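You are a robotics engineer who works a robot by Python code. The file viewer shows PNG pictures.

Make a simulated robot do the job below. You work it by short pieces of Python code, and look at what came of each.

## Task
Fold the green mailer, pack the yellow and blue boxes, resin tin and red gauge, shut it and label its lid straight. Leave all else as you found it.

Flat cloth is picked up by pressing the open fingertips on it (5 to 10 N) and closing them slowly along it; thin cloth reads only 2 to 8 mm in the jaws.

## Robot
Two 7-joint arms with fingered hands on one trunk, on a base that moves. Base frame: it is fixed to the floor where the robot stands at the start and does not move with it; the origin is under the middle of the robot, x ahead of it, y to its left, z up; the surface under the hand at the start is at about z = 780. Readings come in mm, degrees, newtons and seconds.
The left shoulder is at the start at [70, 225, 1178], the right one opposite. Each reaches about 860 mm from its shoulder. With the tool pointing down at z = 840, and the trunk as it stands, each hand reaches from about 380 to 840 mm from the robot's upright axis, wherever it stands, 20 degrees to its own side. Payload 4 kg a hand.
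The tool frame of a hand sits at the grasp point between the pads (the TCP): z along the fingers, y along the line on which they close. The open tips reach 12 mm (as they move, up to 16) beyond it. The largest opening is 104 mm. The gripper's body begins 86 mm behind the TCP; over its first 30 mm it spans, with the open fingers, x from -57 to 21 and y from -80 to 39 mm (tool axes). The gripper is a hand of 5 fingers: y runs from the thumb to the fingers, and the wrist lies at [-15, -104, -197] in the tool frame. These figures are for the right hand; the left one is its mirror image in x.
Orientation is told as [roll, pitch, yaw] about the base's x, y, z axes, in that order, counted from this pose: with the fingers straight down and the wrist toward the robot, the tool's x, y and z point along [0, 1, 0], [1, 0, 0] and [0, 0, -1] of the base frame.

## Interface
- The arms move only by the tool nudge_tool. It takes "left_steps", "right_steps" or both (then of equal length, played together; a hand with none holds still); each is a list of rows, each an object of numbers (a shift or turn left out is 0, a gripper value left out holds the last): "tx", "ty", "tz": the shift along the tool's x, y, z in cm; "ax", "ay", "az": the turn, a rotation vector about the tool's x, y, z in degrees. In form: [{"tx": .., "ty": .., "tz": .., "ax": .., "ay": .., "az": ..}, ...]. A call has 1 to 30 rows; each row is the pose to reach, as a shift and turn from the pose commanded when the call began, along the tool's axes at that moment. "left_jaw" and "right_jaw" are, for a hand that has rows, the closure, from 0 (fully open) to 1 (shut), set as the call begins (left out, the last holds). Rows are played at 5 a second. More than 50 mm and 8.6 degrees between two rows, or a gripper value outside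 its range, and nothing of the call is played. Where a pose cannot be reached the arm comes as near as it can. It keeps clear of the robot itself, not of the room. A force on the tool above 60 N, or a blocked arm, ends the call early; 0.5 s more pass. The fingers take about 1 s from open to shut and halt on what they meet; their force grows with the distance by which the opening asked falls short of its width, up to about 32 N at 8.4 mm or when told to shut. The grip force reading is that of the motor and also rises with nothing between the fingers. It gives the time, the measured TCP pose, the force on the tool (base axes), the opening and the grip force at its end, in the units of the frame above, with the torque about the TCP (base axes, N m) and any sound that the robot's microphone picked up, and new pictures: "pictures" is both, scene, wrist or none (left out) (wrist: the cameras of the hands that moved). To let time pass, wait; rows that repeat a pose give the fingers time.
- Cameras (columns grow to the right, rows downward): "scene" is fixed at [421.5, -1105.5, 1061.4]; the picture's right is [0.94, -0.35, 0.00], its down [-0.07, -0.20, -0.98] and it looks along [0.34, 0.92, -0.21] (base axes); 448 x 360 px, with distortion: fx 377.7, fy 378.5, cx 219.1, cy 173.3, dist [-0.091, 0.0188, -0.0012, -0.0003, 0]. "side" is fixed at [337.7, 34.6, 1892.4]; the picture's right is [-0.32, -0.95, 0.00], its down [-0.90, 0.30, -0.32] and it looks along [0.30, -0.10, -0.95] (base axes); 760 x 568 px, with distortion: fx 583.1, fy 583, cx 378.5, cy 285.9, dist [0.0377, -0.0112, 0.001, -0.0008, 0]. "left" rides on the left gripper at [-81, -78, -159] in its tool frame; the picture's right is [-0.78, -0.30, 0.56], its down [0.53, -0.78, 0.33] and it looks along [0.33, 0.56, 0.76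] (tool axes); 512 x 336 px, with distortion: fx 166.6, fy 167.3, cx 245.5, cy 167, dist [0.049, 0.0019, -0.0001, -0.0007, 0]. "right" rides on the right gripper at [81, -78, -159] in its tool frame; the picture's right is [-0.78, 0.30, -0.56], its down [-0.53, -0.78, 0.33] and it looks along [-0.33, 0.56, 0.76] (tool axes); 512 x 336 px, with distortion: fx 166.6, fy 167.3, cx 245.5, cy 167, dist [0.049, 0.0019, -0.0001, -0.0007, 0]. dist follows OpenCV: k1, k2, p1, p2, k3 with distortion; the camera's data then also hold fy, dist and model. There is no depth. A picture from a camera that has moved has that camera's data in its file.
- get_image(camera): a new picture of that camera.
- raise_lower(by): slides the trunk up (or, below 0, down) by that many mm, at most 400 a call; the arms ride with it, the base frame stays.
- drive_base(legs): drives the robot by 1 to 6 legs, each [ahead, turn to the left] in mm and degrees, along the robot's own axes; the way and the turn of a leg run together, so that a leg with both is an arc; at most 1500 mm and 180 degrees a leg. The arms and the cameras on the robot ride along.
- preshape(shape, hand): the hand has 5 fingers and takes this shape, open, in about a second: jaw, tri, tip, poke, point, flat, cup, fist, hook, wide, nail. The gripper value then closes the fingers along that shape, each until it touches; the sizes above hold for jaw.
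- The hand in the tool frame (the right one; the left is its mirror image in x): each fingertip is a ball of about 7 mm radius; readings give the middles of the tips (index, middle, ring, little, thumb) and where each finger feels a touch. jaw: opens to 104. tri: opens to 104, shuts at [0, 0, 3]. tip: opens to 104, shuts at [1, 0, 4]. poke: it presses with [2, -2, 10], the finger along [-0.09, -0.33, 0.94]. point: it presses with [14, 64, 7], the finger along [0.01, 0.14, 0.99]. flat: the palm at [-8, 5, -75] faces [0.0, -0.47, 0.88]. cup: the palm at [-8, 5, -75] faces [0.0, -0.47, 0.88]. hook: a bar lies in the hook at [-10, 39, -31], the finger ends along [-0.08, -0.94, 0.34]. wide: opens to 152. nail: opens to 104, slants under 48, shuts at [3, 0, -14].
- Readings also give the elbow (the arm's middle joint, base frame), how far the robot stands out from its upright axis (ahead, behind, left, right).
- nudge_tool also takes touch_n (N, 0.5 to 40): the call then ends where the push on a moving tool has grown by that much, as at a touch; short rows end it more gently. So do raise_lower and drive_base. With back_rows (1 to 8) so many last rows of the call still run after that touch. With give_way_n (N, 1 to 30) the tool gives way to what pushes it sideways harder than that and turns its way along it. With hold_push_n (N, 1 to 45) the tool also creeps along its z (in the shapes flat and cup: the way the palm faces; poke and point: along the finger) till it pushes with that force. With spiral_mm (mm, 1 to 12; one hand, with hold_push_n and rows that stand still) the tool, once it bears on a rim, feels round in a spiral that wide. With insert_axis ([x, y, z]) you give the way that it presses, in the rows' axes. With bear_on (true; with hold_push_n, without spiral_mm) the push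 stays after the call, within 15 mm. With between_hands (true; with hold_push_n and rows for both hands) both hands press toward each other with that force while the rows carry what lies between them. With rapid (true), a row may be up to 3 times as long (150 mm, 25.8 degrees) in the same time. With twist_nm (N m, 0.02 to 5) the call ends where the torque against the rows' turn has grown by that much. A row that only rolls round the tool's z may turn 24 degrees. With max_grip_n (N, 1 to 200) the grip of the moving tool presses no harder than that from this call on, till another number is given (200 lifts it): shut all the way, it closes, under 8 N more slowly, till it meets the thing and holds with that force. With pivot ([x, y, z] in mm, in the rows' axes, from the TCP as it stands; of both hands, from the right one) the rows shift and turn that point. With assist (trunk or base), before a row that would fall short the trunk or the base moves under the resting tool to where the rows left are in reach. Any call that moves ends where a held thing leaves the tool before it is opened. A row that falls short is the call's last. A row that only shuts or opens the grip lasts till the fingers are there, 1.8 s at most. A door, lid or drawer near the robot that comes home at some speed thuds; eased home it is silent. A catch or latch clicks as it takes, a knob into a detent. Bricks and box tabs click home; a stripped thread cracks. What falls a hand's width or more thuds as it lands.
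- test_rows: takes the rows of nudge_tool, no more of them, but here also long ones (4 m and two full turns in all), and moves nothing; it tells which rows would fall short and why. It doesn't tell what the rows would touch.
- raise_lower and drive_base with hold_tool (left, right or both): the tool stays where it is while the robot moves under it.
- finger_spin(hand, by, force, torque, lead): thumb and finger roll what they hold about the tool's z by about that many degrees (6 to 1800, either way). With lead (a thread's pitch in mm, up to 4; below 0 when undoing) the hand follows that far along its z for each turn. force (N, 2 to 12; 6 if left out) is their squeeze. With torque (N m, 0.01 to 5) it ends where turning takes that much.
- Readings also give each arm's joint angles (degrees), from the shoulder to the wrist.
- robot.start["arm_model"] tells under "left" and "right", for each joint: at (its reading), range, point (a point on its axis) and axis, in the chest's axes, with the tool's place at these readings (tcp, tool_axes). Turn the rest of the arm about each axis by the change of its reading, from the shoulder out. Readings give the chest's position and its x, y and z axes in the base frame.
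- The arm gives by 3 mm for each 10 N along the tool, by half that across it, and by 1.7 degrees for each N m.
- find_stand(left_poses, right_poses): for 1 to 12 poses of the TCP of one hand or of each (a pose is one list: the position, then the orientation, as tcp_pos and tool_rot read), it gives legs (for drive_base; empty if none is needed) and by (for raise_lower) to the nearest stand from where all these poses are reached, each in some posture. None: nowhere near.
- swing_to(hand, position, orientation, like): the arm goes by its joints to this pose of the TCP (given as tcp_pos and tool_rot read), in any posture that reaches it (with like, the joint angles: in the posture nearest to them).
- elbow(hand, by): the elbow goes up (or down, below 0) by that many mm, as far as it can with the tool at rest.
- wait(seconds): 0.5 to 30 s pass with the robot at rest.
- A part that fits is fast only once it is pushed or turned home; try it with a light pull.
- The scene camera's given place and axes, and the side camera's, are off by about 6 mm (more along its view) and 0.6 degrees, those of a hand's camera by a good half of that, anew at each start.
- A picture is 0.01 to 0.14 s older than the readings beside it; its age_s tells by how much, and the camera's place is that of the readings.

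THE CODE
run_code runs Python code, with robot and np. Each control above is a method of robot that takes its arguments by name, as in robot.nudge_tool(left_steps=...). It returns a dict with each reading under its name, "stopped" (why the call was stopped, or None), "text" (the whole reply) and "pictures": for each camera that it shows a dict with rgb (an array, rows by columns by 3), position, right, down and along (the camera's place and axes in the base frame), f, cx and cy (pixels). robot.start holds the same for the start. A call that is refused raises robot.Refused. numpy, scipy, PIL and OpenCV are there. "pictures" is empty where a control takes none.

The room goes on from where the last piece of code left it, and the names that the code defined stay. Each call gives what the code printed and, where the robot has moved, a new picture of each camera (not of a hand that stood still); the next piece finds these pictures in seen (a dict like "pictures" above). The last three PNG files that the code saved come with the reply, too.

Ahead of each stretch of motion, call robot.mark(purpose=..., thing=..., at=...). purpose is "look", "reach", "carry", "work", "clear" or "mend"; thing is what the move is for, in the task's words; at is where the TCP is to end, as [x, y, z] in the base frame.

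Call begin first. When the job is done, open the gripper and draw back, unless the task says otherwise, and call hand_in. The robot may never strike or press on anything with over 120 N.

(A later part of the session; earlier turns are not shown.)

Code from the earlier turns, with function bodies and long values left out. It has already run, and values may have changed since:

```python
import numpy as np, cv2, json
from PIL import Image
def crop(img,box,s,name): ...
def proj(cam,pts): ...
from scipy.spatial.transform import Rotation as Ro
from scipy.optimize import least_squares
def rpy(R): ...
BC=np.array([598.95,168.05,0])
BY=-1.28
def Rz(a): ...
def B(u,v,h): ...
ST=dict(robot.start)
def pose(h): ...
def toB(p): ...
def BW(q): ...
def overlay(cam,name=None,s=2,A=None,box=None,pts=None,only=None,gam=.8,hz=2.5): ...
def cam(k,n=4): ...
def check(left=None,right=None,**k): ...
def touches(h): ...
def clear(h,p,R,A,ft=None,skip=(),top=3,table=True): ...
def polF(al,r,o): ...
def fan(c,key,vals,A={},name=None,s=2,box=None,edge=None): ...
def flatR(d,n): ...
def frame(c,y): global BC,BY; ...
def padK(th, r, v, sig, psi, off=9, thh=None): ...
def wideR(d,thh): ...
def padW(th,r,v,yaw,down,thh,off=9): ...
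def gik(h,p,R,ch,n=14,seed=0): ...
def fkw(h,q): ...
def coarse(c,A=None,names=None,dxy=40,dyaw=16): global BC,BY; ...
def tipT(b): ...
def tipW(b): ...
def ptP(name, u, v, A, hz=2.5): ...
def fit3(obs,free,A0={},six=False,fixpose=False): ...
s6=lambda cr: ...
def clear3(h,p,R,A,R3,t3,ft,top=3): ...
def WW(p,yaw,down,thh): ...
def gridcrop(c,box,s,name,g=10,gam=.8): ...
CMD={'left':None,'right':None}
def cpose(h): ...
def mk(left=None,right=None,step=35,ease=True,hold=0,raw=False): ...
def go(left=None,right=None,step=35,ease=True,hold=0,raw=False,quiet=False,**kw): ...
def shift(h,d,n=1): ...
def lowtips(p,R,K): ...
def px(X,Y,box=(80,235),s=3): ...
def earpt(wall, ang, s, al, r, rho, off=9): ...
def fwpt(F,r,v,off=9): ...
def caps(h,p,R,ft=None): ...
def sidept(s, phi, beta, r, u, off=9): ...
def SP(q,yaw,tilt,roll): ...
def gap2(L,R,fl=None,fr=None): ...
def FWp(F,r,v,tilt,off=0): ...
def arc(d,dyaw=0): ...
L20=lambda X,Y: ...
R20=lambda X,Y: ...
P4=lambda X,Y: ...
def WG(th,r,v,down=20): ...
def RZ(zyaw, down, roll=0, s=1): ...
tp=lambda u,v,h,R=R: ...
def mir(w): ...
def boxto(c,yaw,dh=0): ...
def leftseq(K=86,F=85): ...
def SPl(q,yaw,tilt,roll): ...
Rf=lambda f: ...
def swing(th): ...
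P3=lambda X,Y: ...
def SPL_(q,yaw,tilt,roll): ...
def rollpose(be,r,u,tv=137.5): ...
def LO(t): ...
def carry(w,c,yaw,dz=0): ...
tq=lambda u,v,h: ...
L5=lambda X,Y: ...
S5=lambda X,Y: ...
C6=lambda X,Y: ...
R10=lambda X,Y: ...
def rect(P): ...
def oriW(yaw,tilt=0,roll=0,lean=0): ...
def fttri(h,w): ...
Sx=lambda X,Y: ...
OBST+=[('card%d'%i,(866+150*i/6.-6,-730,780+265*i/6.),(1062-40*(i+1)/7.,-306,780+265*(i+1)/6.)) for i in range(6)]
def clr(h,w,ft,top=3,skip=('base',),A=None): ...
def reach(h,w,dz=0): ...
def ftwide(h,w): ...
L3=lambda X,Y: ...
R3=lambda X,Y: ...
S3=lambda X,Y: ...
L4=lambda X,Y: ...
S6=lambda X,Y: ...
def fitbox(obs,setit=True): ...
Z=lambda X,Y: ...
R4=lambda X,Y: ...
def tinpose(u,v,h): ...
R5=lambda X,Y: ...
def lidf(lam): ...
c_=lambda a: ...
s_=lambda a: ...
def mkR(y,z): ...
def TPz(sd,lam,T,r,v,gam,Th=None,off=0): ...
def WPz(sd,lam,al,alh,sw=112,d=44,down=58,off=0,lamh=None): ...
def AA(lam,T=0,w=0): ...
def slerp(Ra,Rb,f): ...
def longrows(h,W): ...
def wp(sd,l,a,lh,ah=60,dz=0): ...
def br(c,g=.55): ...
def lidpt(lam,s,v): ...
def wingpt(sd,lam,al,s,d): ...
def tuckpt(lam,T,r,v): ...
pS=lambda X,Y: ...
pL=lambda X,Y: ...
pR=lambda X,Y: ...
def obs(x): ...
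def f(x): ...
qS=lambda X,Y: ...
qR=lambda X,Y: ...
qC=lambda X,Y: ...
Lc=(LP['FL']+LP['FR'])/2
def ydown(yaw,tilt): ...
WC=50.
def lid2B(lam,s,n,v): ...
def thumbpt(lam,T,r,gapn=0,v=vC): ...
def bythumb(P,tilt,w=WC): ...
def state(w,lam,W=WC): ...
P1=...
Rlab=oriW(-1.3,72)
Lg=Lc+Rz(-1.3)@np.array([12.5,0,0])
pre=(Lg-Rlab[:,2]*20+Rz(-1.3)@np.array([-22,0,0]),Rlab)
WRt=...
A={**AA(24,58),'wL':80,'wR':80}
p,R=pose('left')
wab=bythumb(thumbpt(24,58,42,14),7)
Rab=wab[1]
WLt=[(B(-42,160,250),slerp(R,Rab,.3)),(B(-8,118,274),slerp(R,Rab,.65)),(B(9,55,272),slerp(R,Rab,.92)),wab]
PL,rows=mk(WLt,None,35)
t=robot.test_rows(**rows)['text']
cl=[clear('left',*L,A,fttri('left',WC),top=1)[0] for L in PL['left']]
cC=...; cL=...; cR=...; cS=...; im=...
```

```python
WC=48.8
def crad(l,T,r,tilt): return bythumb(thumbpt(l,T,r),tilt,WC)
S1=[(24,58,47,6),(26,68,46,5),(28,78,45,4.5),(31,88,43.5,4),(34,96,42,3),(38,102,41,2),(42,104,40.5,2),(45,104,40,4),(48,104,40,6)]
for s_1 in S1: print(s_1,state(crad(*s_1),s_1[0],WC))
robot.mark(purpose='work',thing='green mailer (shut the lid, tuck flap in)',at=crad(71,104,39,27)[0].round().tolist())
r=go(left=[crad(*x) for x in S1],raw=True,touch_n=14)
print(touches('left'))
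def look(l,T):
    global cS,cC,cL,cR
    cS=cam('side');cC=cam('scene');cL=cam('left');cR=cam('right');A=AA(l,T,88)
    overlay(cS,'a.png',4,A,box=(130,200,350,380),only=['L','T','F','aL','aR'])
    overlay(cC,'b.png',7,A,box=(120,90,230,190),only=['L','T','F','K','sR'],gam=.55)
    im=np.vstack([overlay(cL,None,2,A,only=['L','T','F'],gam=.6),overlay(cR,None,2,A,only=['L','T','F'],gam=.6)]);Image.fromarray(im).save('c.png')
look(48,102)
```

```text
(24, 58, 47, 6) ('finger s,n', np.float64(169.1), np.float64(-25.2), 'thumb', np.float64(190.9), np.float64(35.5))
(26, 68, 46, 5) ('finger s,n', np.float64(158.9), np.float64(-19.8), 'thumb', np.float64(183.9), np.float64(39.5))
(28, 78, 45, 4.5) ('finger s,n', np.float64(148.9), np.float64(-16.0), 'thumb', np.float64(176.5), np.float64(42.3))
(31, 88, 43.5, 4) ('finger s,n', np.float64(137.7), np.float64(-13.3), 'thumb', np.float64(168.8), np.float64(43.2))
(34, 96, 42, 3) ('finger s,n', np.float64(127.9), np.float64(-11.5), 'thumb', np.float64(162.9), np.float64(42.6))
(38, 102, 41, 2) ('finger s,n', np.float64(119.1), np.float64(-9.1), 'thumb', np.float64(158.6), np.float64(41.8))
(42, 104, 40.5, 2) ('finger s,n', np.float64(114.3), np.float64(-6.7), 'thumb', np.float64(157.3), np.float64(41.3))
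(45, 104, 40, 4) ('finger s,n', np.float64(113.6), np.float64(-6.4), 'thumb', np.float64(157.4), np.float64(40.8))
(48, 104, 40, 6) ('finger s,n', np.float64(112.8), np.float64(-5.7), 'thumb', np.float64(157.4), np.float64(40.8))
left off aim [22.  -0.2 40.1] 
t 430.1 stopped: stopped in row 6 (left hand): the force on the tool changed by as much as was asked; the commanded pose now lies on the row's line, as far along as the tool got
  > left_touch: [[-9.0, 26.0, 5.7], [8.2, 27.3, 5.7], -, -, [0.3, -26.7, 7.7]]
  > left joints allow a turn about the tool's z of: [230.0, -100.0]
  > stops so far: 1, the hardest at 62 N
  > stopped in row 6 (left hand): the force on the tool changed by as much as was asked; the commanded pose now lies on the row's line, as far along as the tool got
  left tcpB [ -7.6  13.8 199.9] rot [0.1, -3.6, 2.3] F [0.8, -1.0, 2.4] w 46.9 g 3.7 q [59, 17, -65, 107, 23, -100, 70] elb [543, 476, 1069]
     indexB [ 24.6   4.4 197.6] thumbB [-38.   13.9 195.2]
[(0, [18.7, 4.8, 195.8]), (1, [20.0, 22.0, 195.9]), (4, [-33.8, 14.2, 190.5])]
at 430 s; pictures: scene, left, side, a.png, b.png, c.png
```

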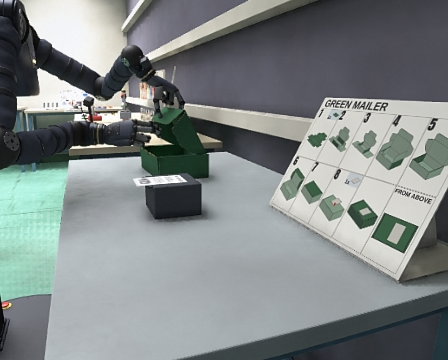

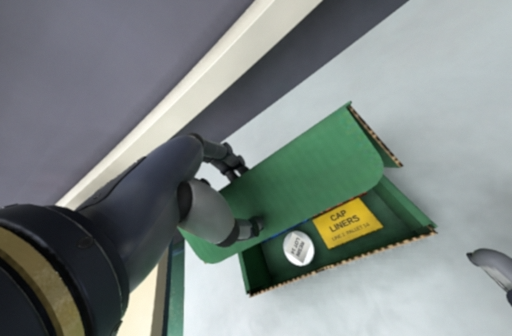

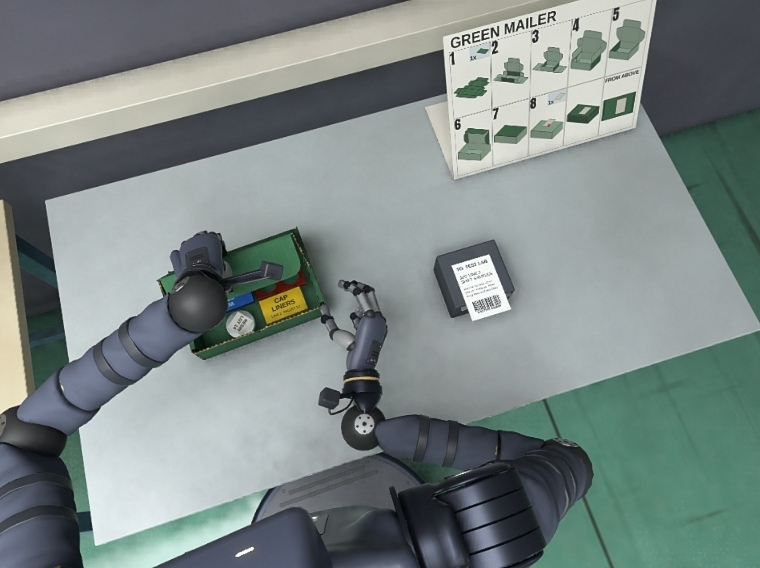

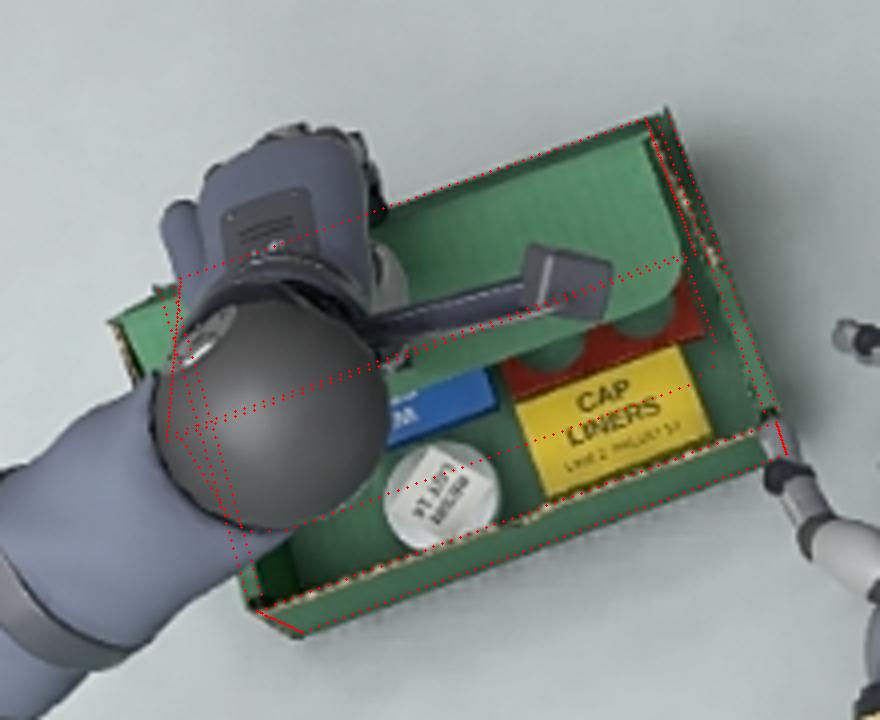

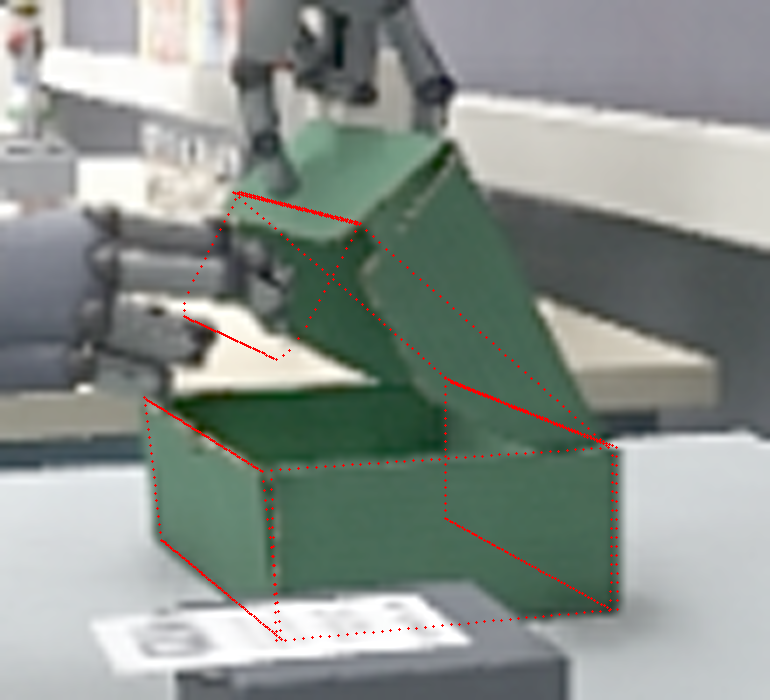

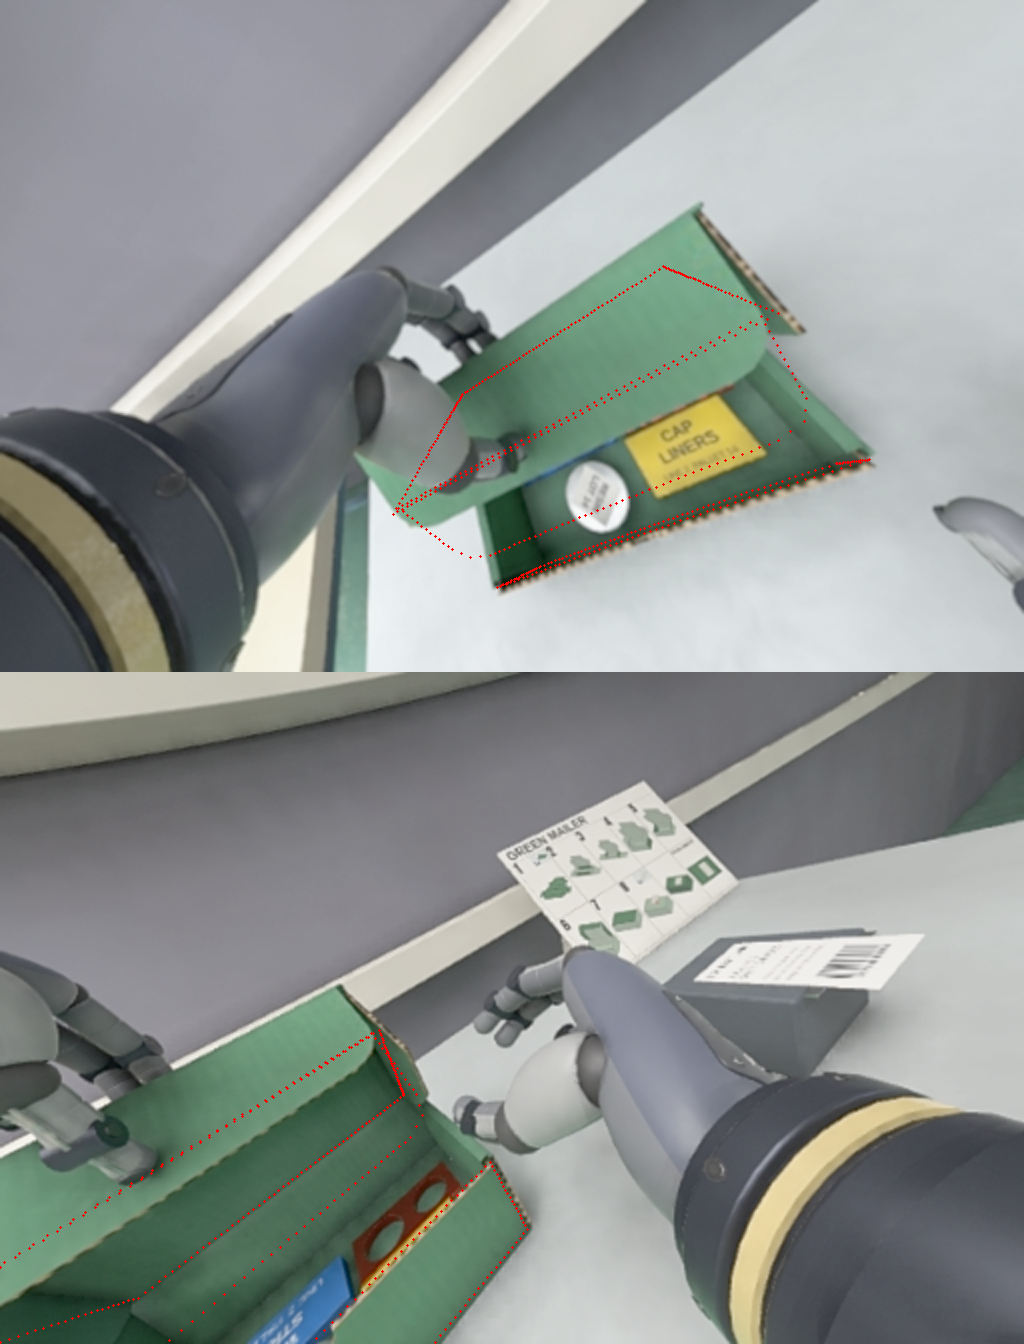

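```python
print(r['text'])
cS=cam('side',8);cC=cam('scene',8);cL=cam('left',8);cR=cam('right',8)
crop(br(cL),(320,85,450,245),6,'a.png');crop(br(cR),(150,140,280,280),7,'b.png');crop(br(cC),(145,100,215,170),13,'c.png')
```

```text
t: 430.1
left_tcp_pos: [736.5, 179.6, 979.9]
left_tool_rot: [0.1, -3.6, 2.3]
left_force: [0.8, -1.0, 2.4]
left_wrist_torque: [-0.01, -0.05, 0.0]
left_grip_width: 46.9
left_grasp_force: 3.7
left_shape: tri
left_fingertips: [[-9.4, 32.0, 4.3], [8.7, 32.1, 4.4], [25.4, -6.5, -62.0], [35.2, -6.9, -68.2], [0.0, -30.6, 2.8]]
left_touch: [[-9.0, 26.0, 5.7], [8.2, 27.3, 5.7], -, -, [0.3, -26.7, 7.7]]
left_joint angles: [58.8, 17.0, -65.3, 107.1, 23.3, -100.0, 69.6]
left_elbow: [543.1, 475.7, 1069.2]
right_tcp_pos: [645.3, 17.2, 929.9]
right_tool_rot: [70.7, -20.2, -64.0]
right_force: [0.8, -0.5, -0.8]
right_wrist_torque: [0.0, 0.03, 0.01]
right_grip_width: 38.1
right_grasp_force: 0.2
right_shape: tri
right_fingertips: [[8.9, 26.0, 3.8], [-8.7, 25.8, 3.7], [-25.4, -6.8, -55.5], [-37.6, -7.7, -62.4], [0.1, -27.2, 2.4]]
right_joint angles: [-2.2, 35.4, -54.2, 123.7, -69.2, -75.9, 149.4]
right_elbow: [265.8, -229.4, 949.0]
left joints allow a turn about the tool's z of: [230.0, -100.0]
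trunk travel left (down, up): [-722.0, 218.0]
robot x, y, heading: [195.4, 170.6, 0.2]
stands out: [604.0, 270.0, 371.0, 480.0]
chest position: [195.1, 171.1, 1225.9]
chest axes: [[1.0, 0.0004, 0.0001], [-0.0004, 1.0, 0.0003], [-0.0001, -0.0003, 1.0]]
stops so far: 1, the hardest at 62 N
stopped in row 6 (left hand): the force on the tool changed by as much as was asked; the commanded pose now lies on the row's line, as far along as the tool got
at 430 s; pictures: a.png, b.png, c.png
```

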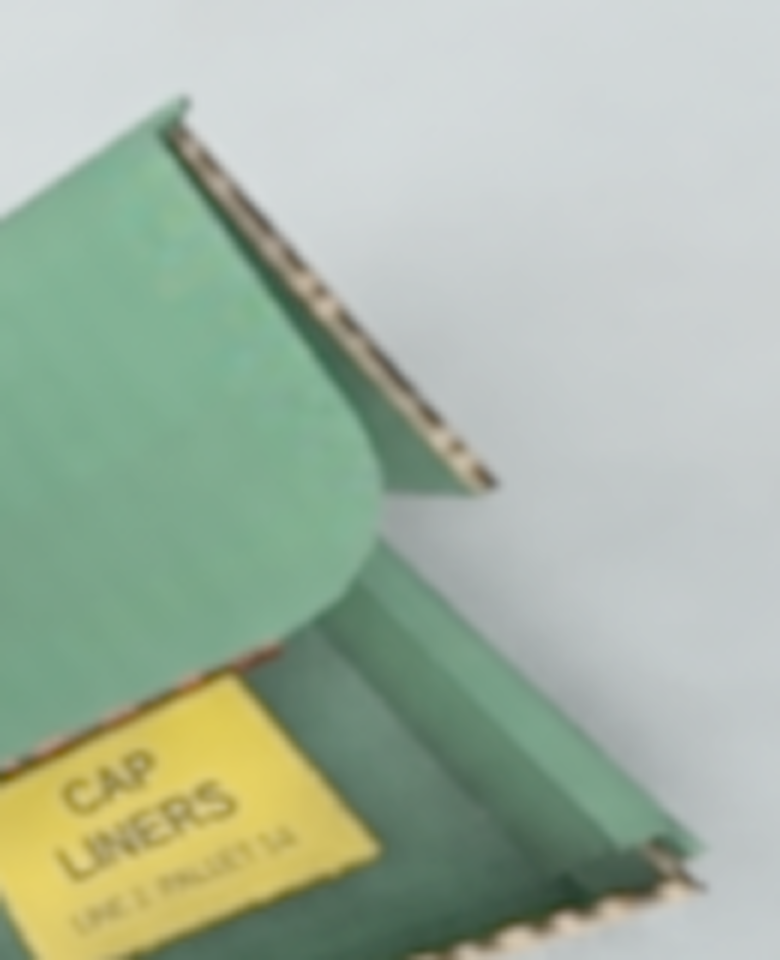

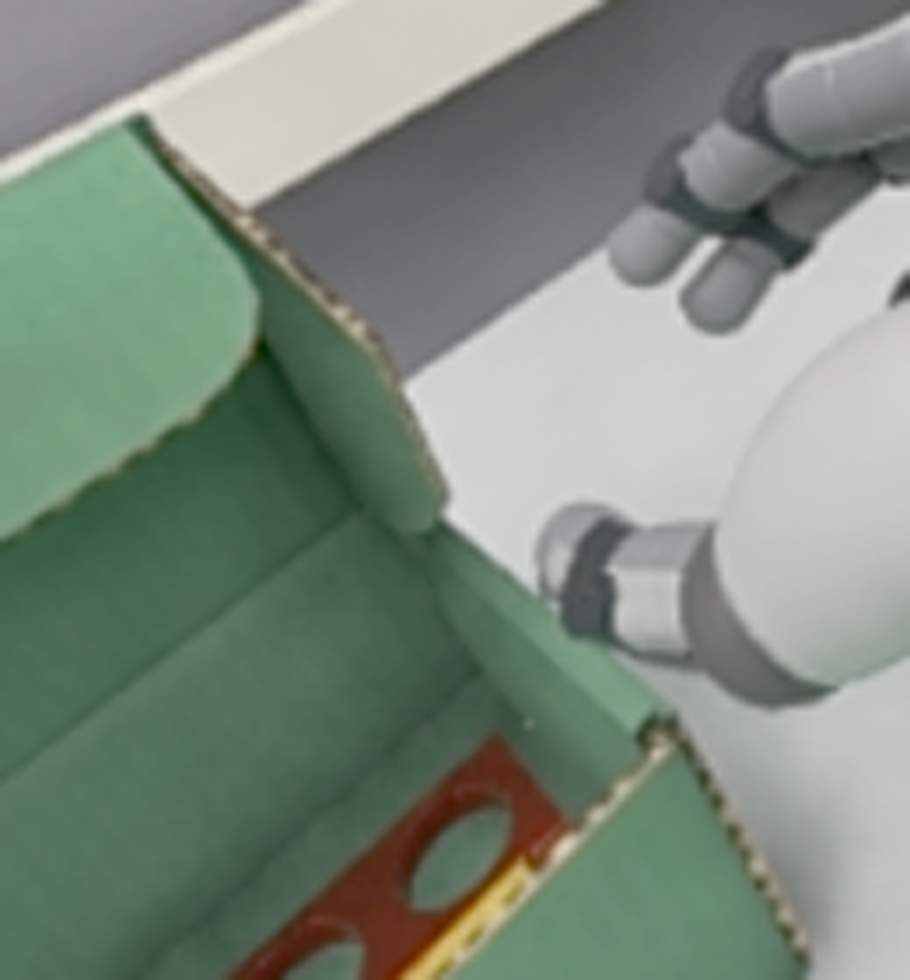

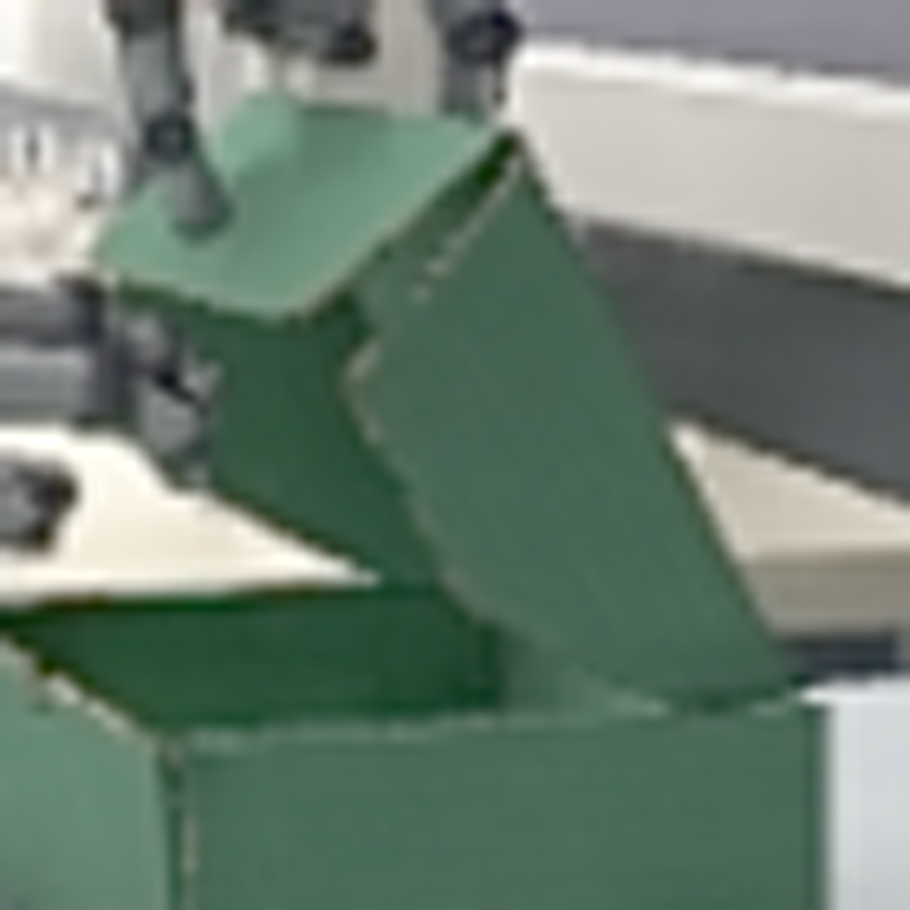

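```python
pL=lambda X,Y:px(X,Y,(320,85),6);pR=lambda X,Y:px(X,Y,(150,140),7);pC=lambda X,Y:px(X,Y,(145,100),13)
def obs(x):
    l,aR=x[3:5]
    return [(cL,lidpt(l,160,-115),pL(188,97)),(cL,wingpt(-1,l,aR,129,68),pL(490,488)),(cL,(-87.5,-123.5,78),pL(705,888)),
     (cR,wingpt(-1,l,aR,129,68),pR(378,342)),(cR,wingpt(-1,l,aR,71,68),pR(447,492)),(cR,(-87.5,-123.5,78),pR(675,735)),(cR,lidpt(l,160,-115),pR(143,115)),(cR,(-82,-124,0),pR(808,962)),
     (cC,lidpt(l,160,-115),pC(516,130)),(cC,wingpt(-1,l,aR,129,68),pC(345,378)),(cC,(83,-126,80),pC(828,700))]
def f(x): return np.r_[np.ravel([proj(c,np.array([x[0],x[1],780])+Rz(x[2])@np.array(q,float))[0]-uv for c,q,uv in obs(x)]),(x[2]-BY)*3]
s=least_squares(f,[BC[0],BC[1],BY,28,82],loss='soft_l1');print(s.x.round(1),s.fun[:-1].reshape(-1,2).round(1).tolist(),BC)
l,a=s.x[3:]
print([wingpt(-1,l,a,*q).round(1).tolist() for q in((8,22),(24,42),(46,57))])
crop(br(cS,.7),(140,250,220,330),10,'a.png');crop(br(cS,.7),(270,215,340,295),10,'b.png');crop(br(cL),(160,200,280,310),7,'c.png')
```

```text
[743.9 165.5   2.4  28.5  83.4] [[-0.2, -0.4], [-0.0, -0.9], [0.3, -1.0], [0.2, 1.2], [0.2, 0.9], [-0.1, 0.7], [0.0, -0.4], [0.4, 2.4], [-0.7, 0.4], [-0.2, 1.1], [-0.5, -0.3]] [744.69398797 166.08968023   0.        ]
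[[59.3, -117.5, 75.8], [34.2, -119.8, 80.4], [10.6, -121.6, 92.6]]
at 430 s; pictures: a.png, b.png, c.png
```

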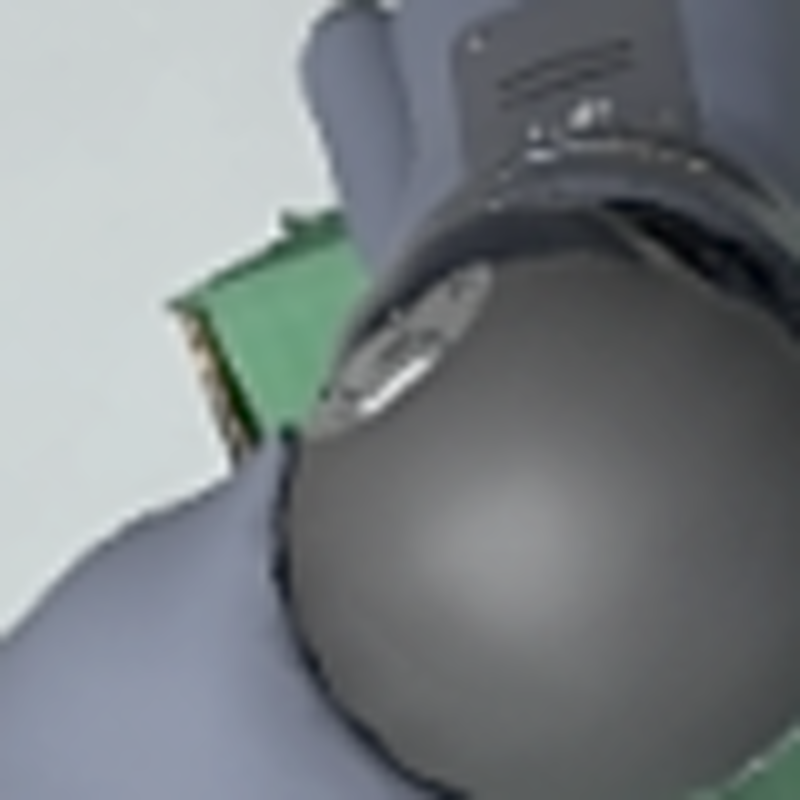

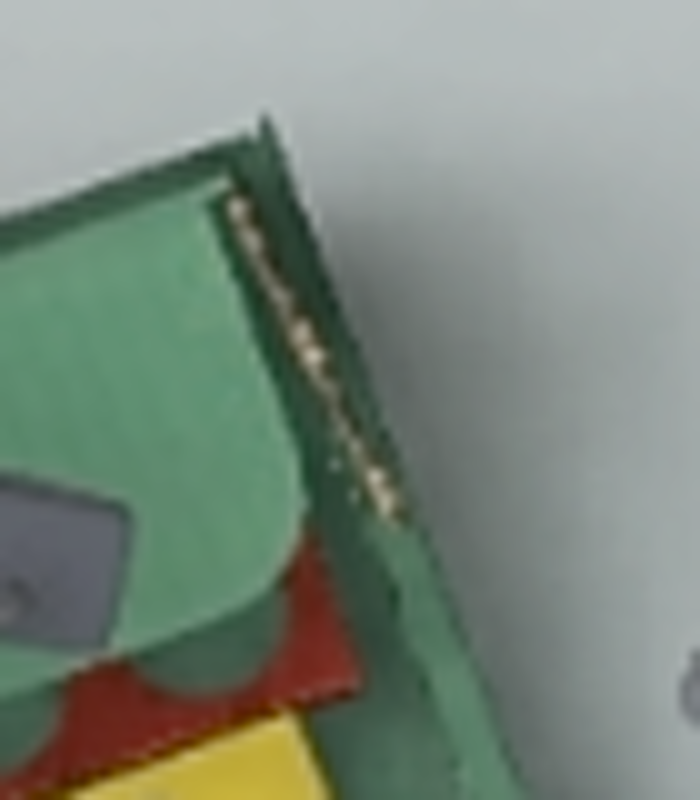

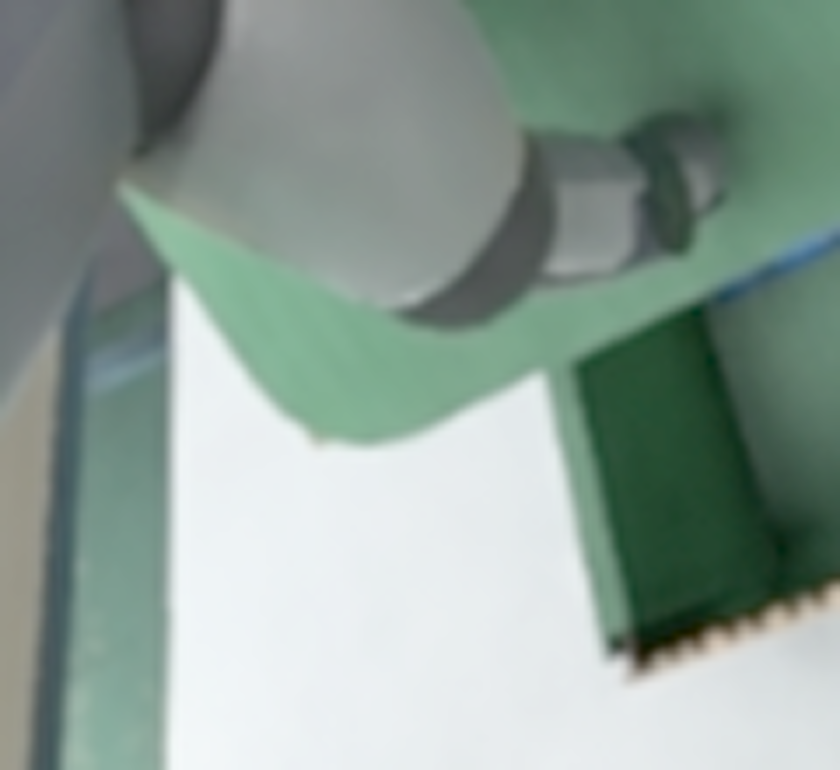

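```python
uvL=px(318,442,(160,200),7)
for a in (78,80,82,84,86,88,90):
    P=BW(np.array([wingpt(1,28.7,a,129,68)]));Q=BW(np.array([wingpt(1,28.7,a,152-23*f,68*f) for f in (0,.5,.7)]))
    print(a,(proj(cL,P)[0]-uvL).round(1),((proj(cS,Q)-[140,250]+.5)*10-.5).round(0).tolist())
print('lid corner',((proj(cS,BW(np.array([lidpt(28.7,160,115)])))-[140,250]+.5)*10-.5).round(0), proj(cL,BW(np.array([lidpt(28.7,160,115)])))[0]-px(120,185,(160,200),7))
for a in (80,82,84,86,88):
    Q=BW(np.array([wingpt(-1,28.7,a,152-23*f,68*f) for f in (0,.5,1)]));print(a,((proj(cS,Q)-[270,215]+.5)*10-.5).round(0).tolist())
print('lid corner',((proj(cS,BW(np.array([lidpt(28.7,160,-115)])))-[270,215]+.5)*10-.5).round(0))
crop(br(cR,.45),(0,215,130,336),7,'a.png')
overlay(cR,'b.png',7,{**AA(28.7,95),'wL':84},box=(0,215,130,336),only=['wL','aL','bL'],gam=.45)
```

```text
78 [-2.  -1.5] [[187.0, 301.0], [238.0, 493.0], [257.0, 567.0]]
80 [-0.7 -1.8] [[187.0, 301.0], [245.0, 491.0], [268.0, 565.0]]
82 [ 0.6 -2.1] [[187.0, 301.0], [252.0, 490.0], [278.0, 564.0]]
84 [ 1.9 -2.6] [[187.0, 301.0], [260.0, 488.0], [288.0, 561.0]]
86 [ 3.2 -3. ] [[187.0, 301.0], [267.0, 486.0], [298.0, 559.0]]
88 [ 4.5 -3.6] [[187.0, 301.0], [274.0, 484.0], [308.0, 556.0]]
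90 [ 5.7 -4.2] [[187.0, 301.0], [281.0, 482.0], [318.0, 552.0]]
lid corner [[177. 308.]] [-4.50458974 -5.04142308]
80 [[230.0, 187.0], [329.0, 357.0], [424.0, 520.0]]
82 [[230.0, 187.0], [323.0, 360.0], [412.0, 526.0]]
84 [[230.0, 187.0], [317.0, 363.0], [400.0, 533.0]]
86 [[230.0, 187.0], [310.0, 366.0], [387.0, 538.0]]
88 [[230.0, 187.0], [304.0, 369.0], [375.0, 543.0]]
lid corner [[231. 190.]]
at 430 s; pictures: a.png, b.png
```

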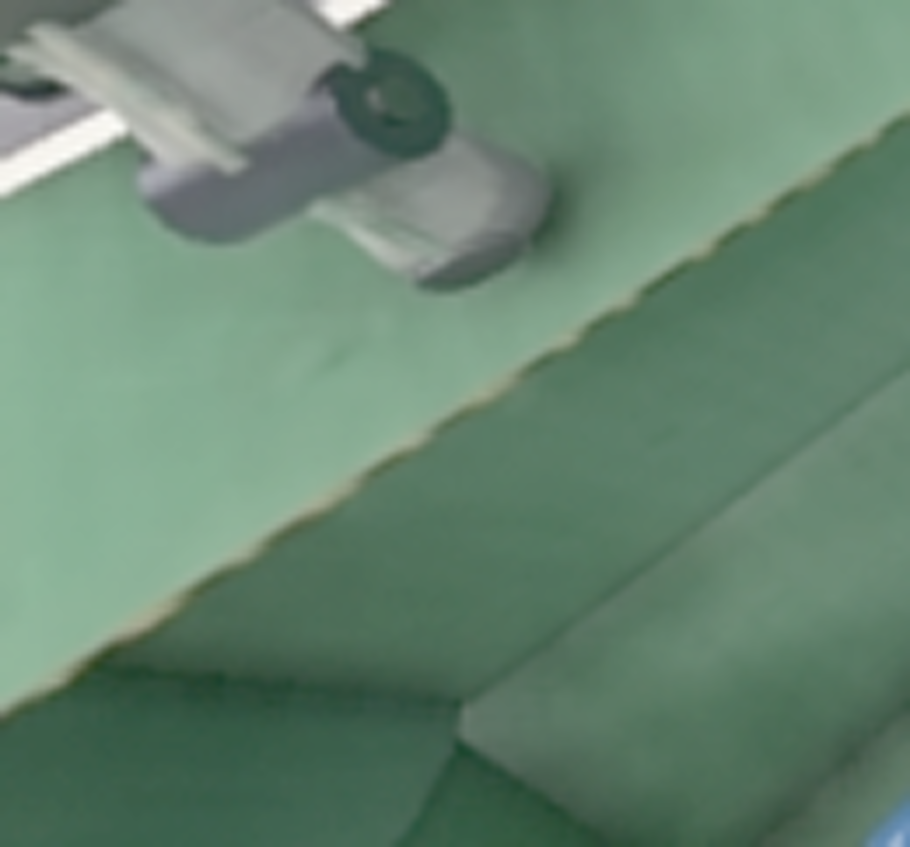

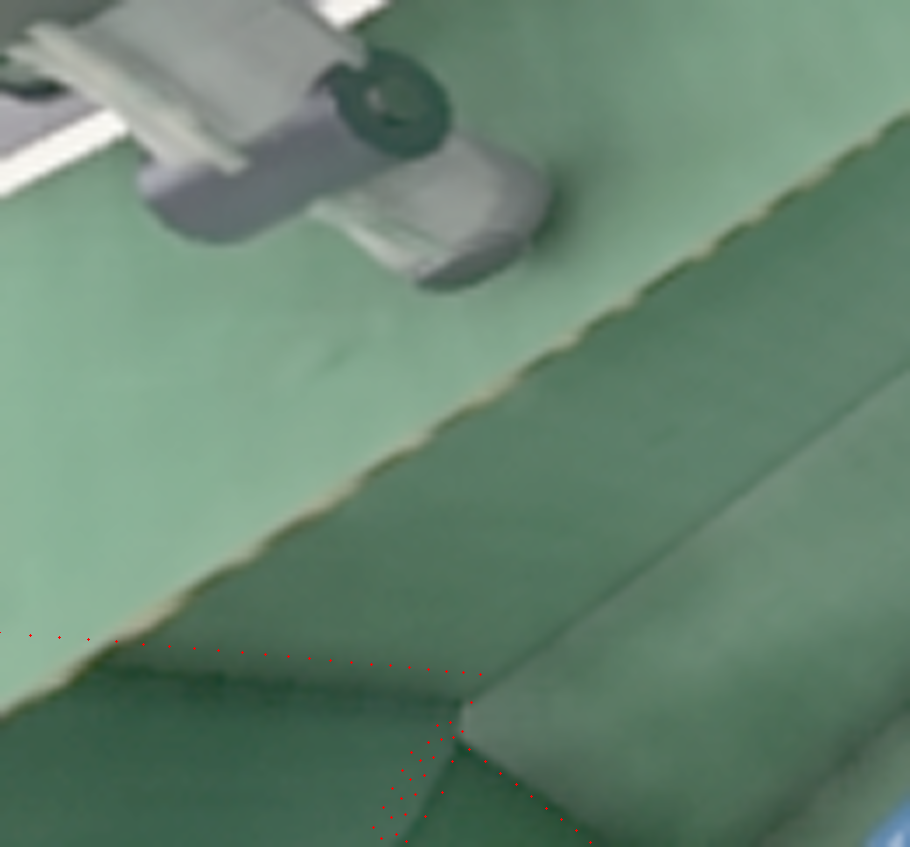

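```python
def swing(w,dl,dtilt=None,piv=None):
    # rigid turn of the hand about the lid's hinge by dl degrees (closing); optional extra tilt about point piv (tool frame)
    H=B(*lidf(0)[0]);Q=Ro.from_rotvec(-np.radians(dl)*(Rz(BY)@np.array([0,1.,0]))).as_matrix()
    p=H+Q@(w[0]-H);R=Q@w[1]
    if dtilt:
        Q2=Ro.from_rotvec(-np.radians(dtilt)*(Rz(BY)@np.array([0,1.,0]))).as_matrix();c=p+R@np.array(piv,float);p=c+Q2@(p-c);R=Q2@R
    return p,R
CMD['left']=None
w0=pose('left')
Wl=[swing(w0,d) for d in (2,4.5,7,9.5,12,14)]
print([toB(w[0]).round(0).tolist() for w in Wl],np.round(rpy(Wl[-1][1])))
r=go(left=Wl,raw=True,touch_n=22)
print(touches('left'),ST['left_fingertips'])
F=np.mean([t[1] for t in touches('left') if t[0]<2],0) if any(t[0]<2 for t in touches('left')) else None
lam=np.degrees(np.arctan2(82.4-F[0],F[2]-79.2))+.5 if F is not None else 42;print('lam by touch',lam)
look(lam,99)
```

```text
[[-12.0, 14.0, 197.0], [-17.0, 14.0, 192.0], [-22.0, 14.0, 188.0], [-26.0, 14.0, 183.0], [-31.0, 14.0, 179.0], [-34.0, 14.0, 175.0]] [  0. -18.   2.]
left off aim [-3.7  0.2  1.1] 
t 432.1 stopped: None
  > left_touch: [[-9.1, 26.0, 5.5], [8.0, 24.7, 6.3], -, -, [0.7, -27.5, 7.7]]
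  > left joints allow a turn about the tool's z of: [260.0, -40.0]
  > stops so far: 1, the hardest at 62 N
  left tcpB [-37.8  14.2 175.6] rot [0.0, -17.2, 2.4] F [-0.6, 0.2, 3.0] w 47.2 g 1.6 q [53, 19, -75, 116, 4, -99, 78] elb [523, 489, 1040]
     indexB [ -6.4   5.6 181.8] thumbB [-67.2  12.9 162.7]
[(0, [-11.4, 5.1, 178.0]), (1, [-12.4, 22.2, 176.9]), (4, [-61.8, 14.9, 160.1])] [[-8.6, 31.8, 3.4], [8.0, 31.4, 4.4], [24.9, -6.4, -60.5], [36.4, -6.9, -67.3], [-1.3, -31.9, 3.6]]
lam by touch 44.32479049661677
at 432 s; pictures: scene, left, side, a.png, b.png, c.png
```

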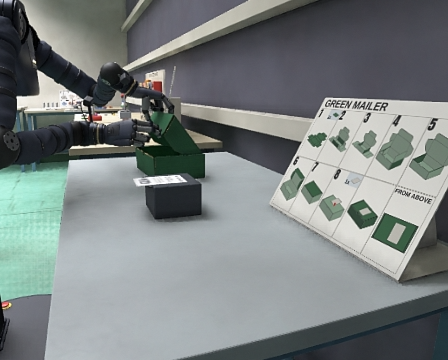

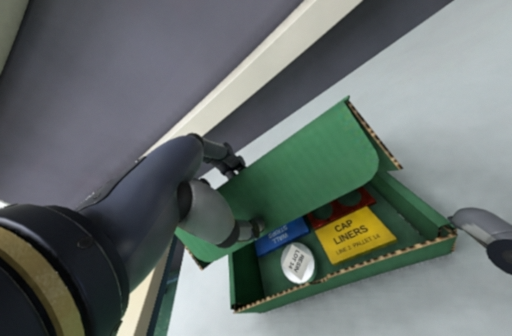

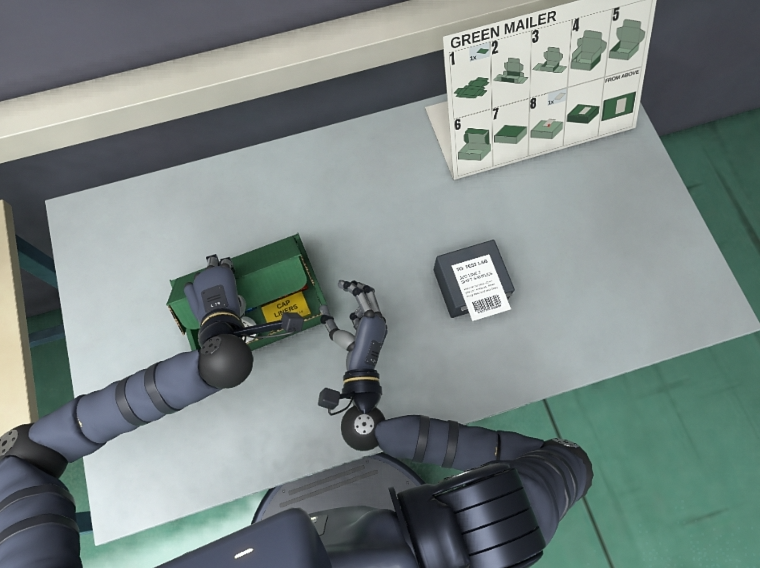

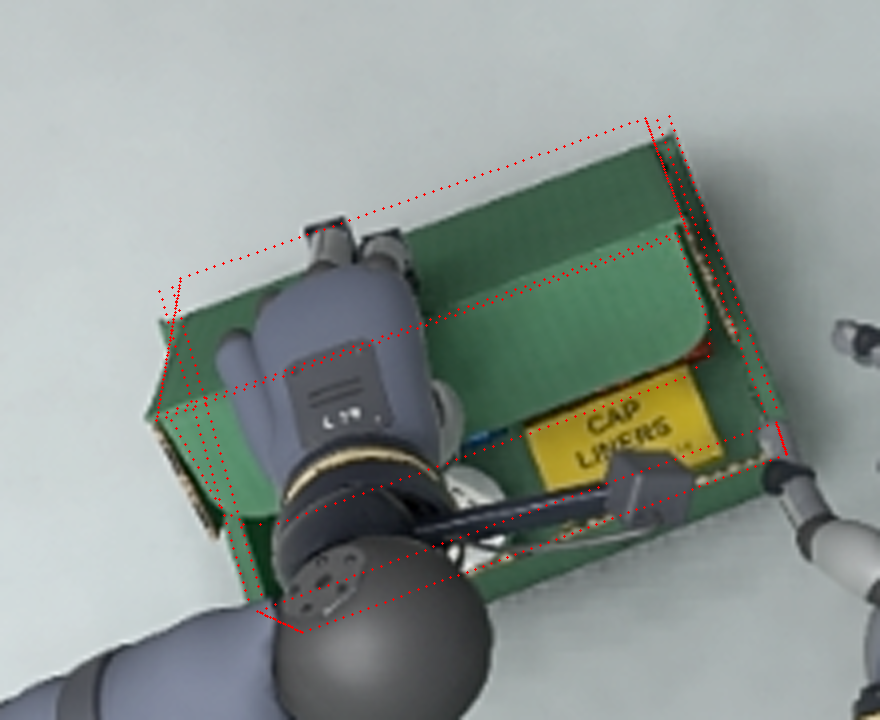

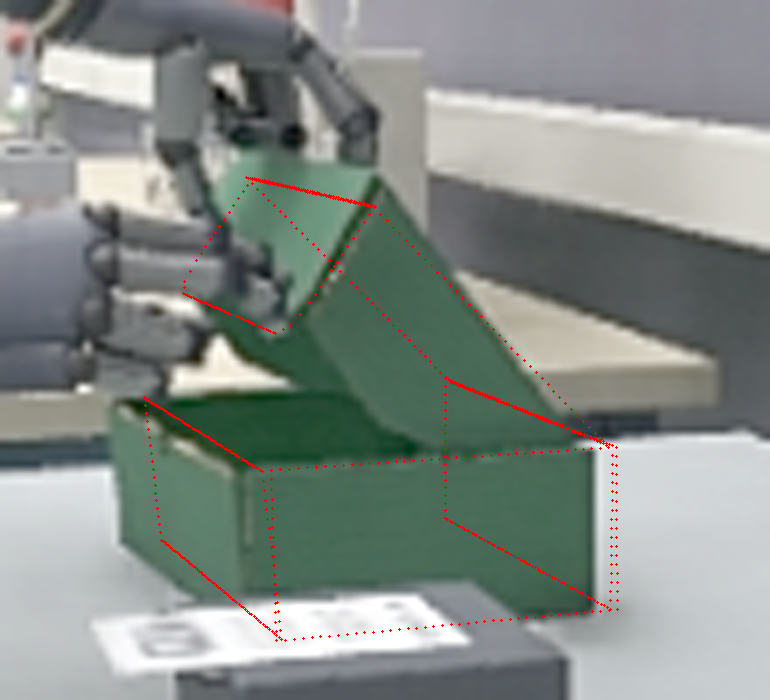

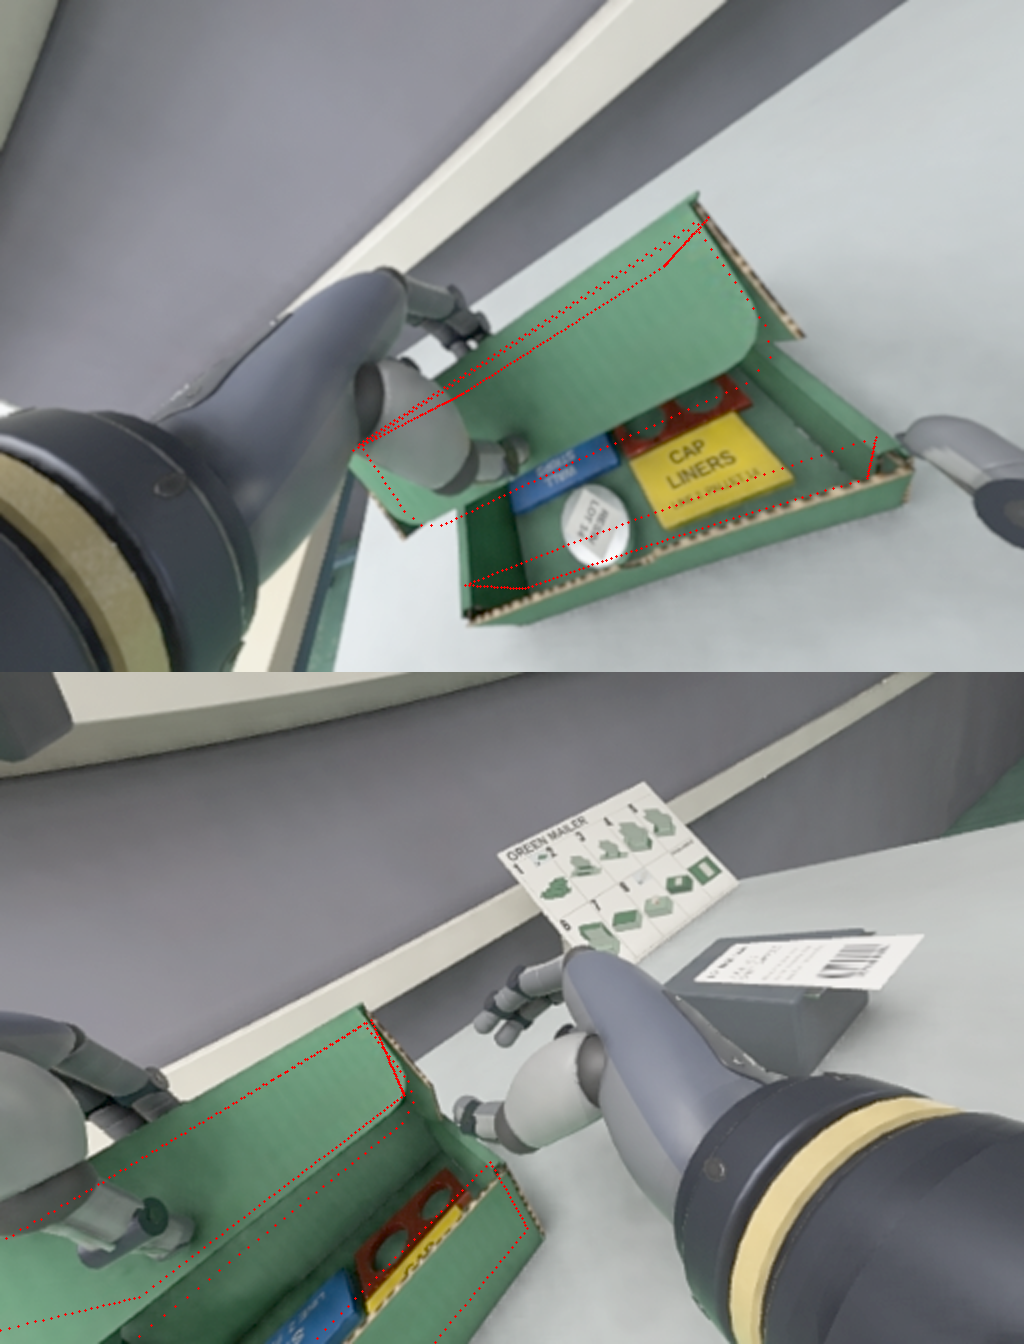

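```python
cS=cam('side',8);cC=cam('scene',8);cL=cam('left',8);cR=cam('right',8)
crop(br(cL),(180,85,470,325),4,'a.png');crop(br(cC),(125,100,215,190),10,'b.png');crop(br(cS,.7),(155,220,335,350),6,'c.png')
```

```text
at 432 s; pictures: a.png, b.png, c.png
```

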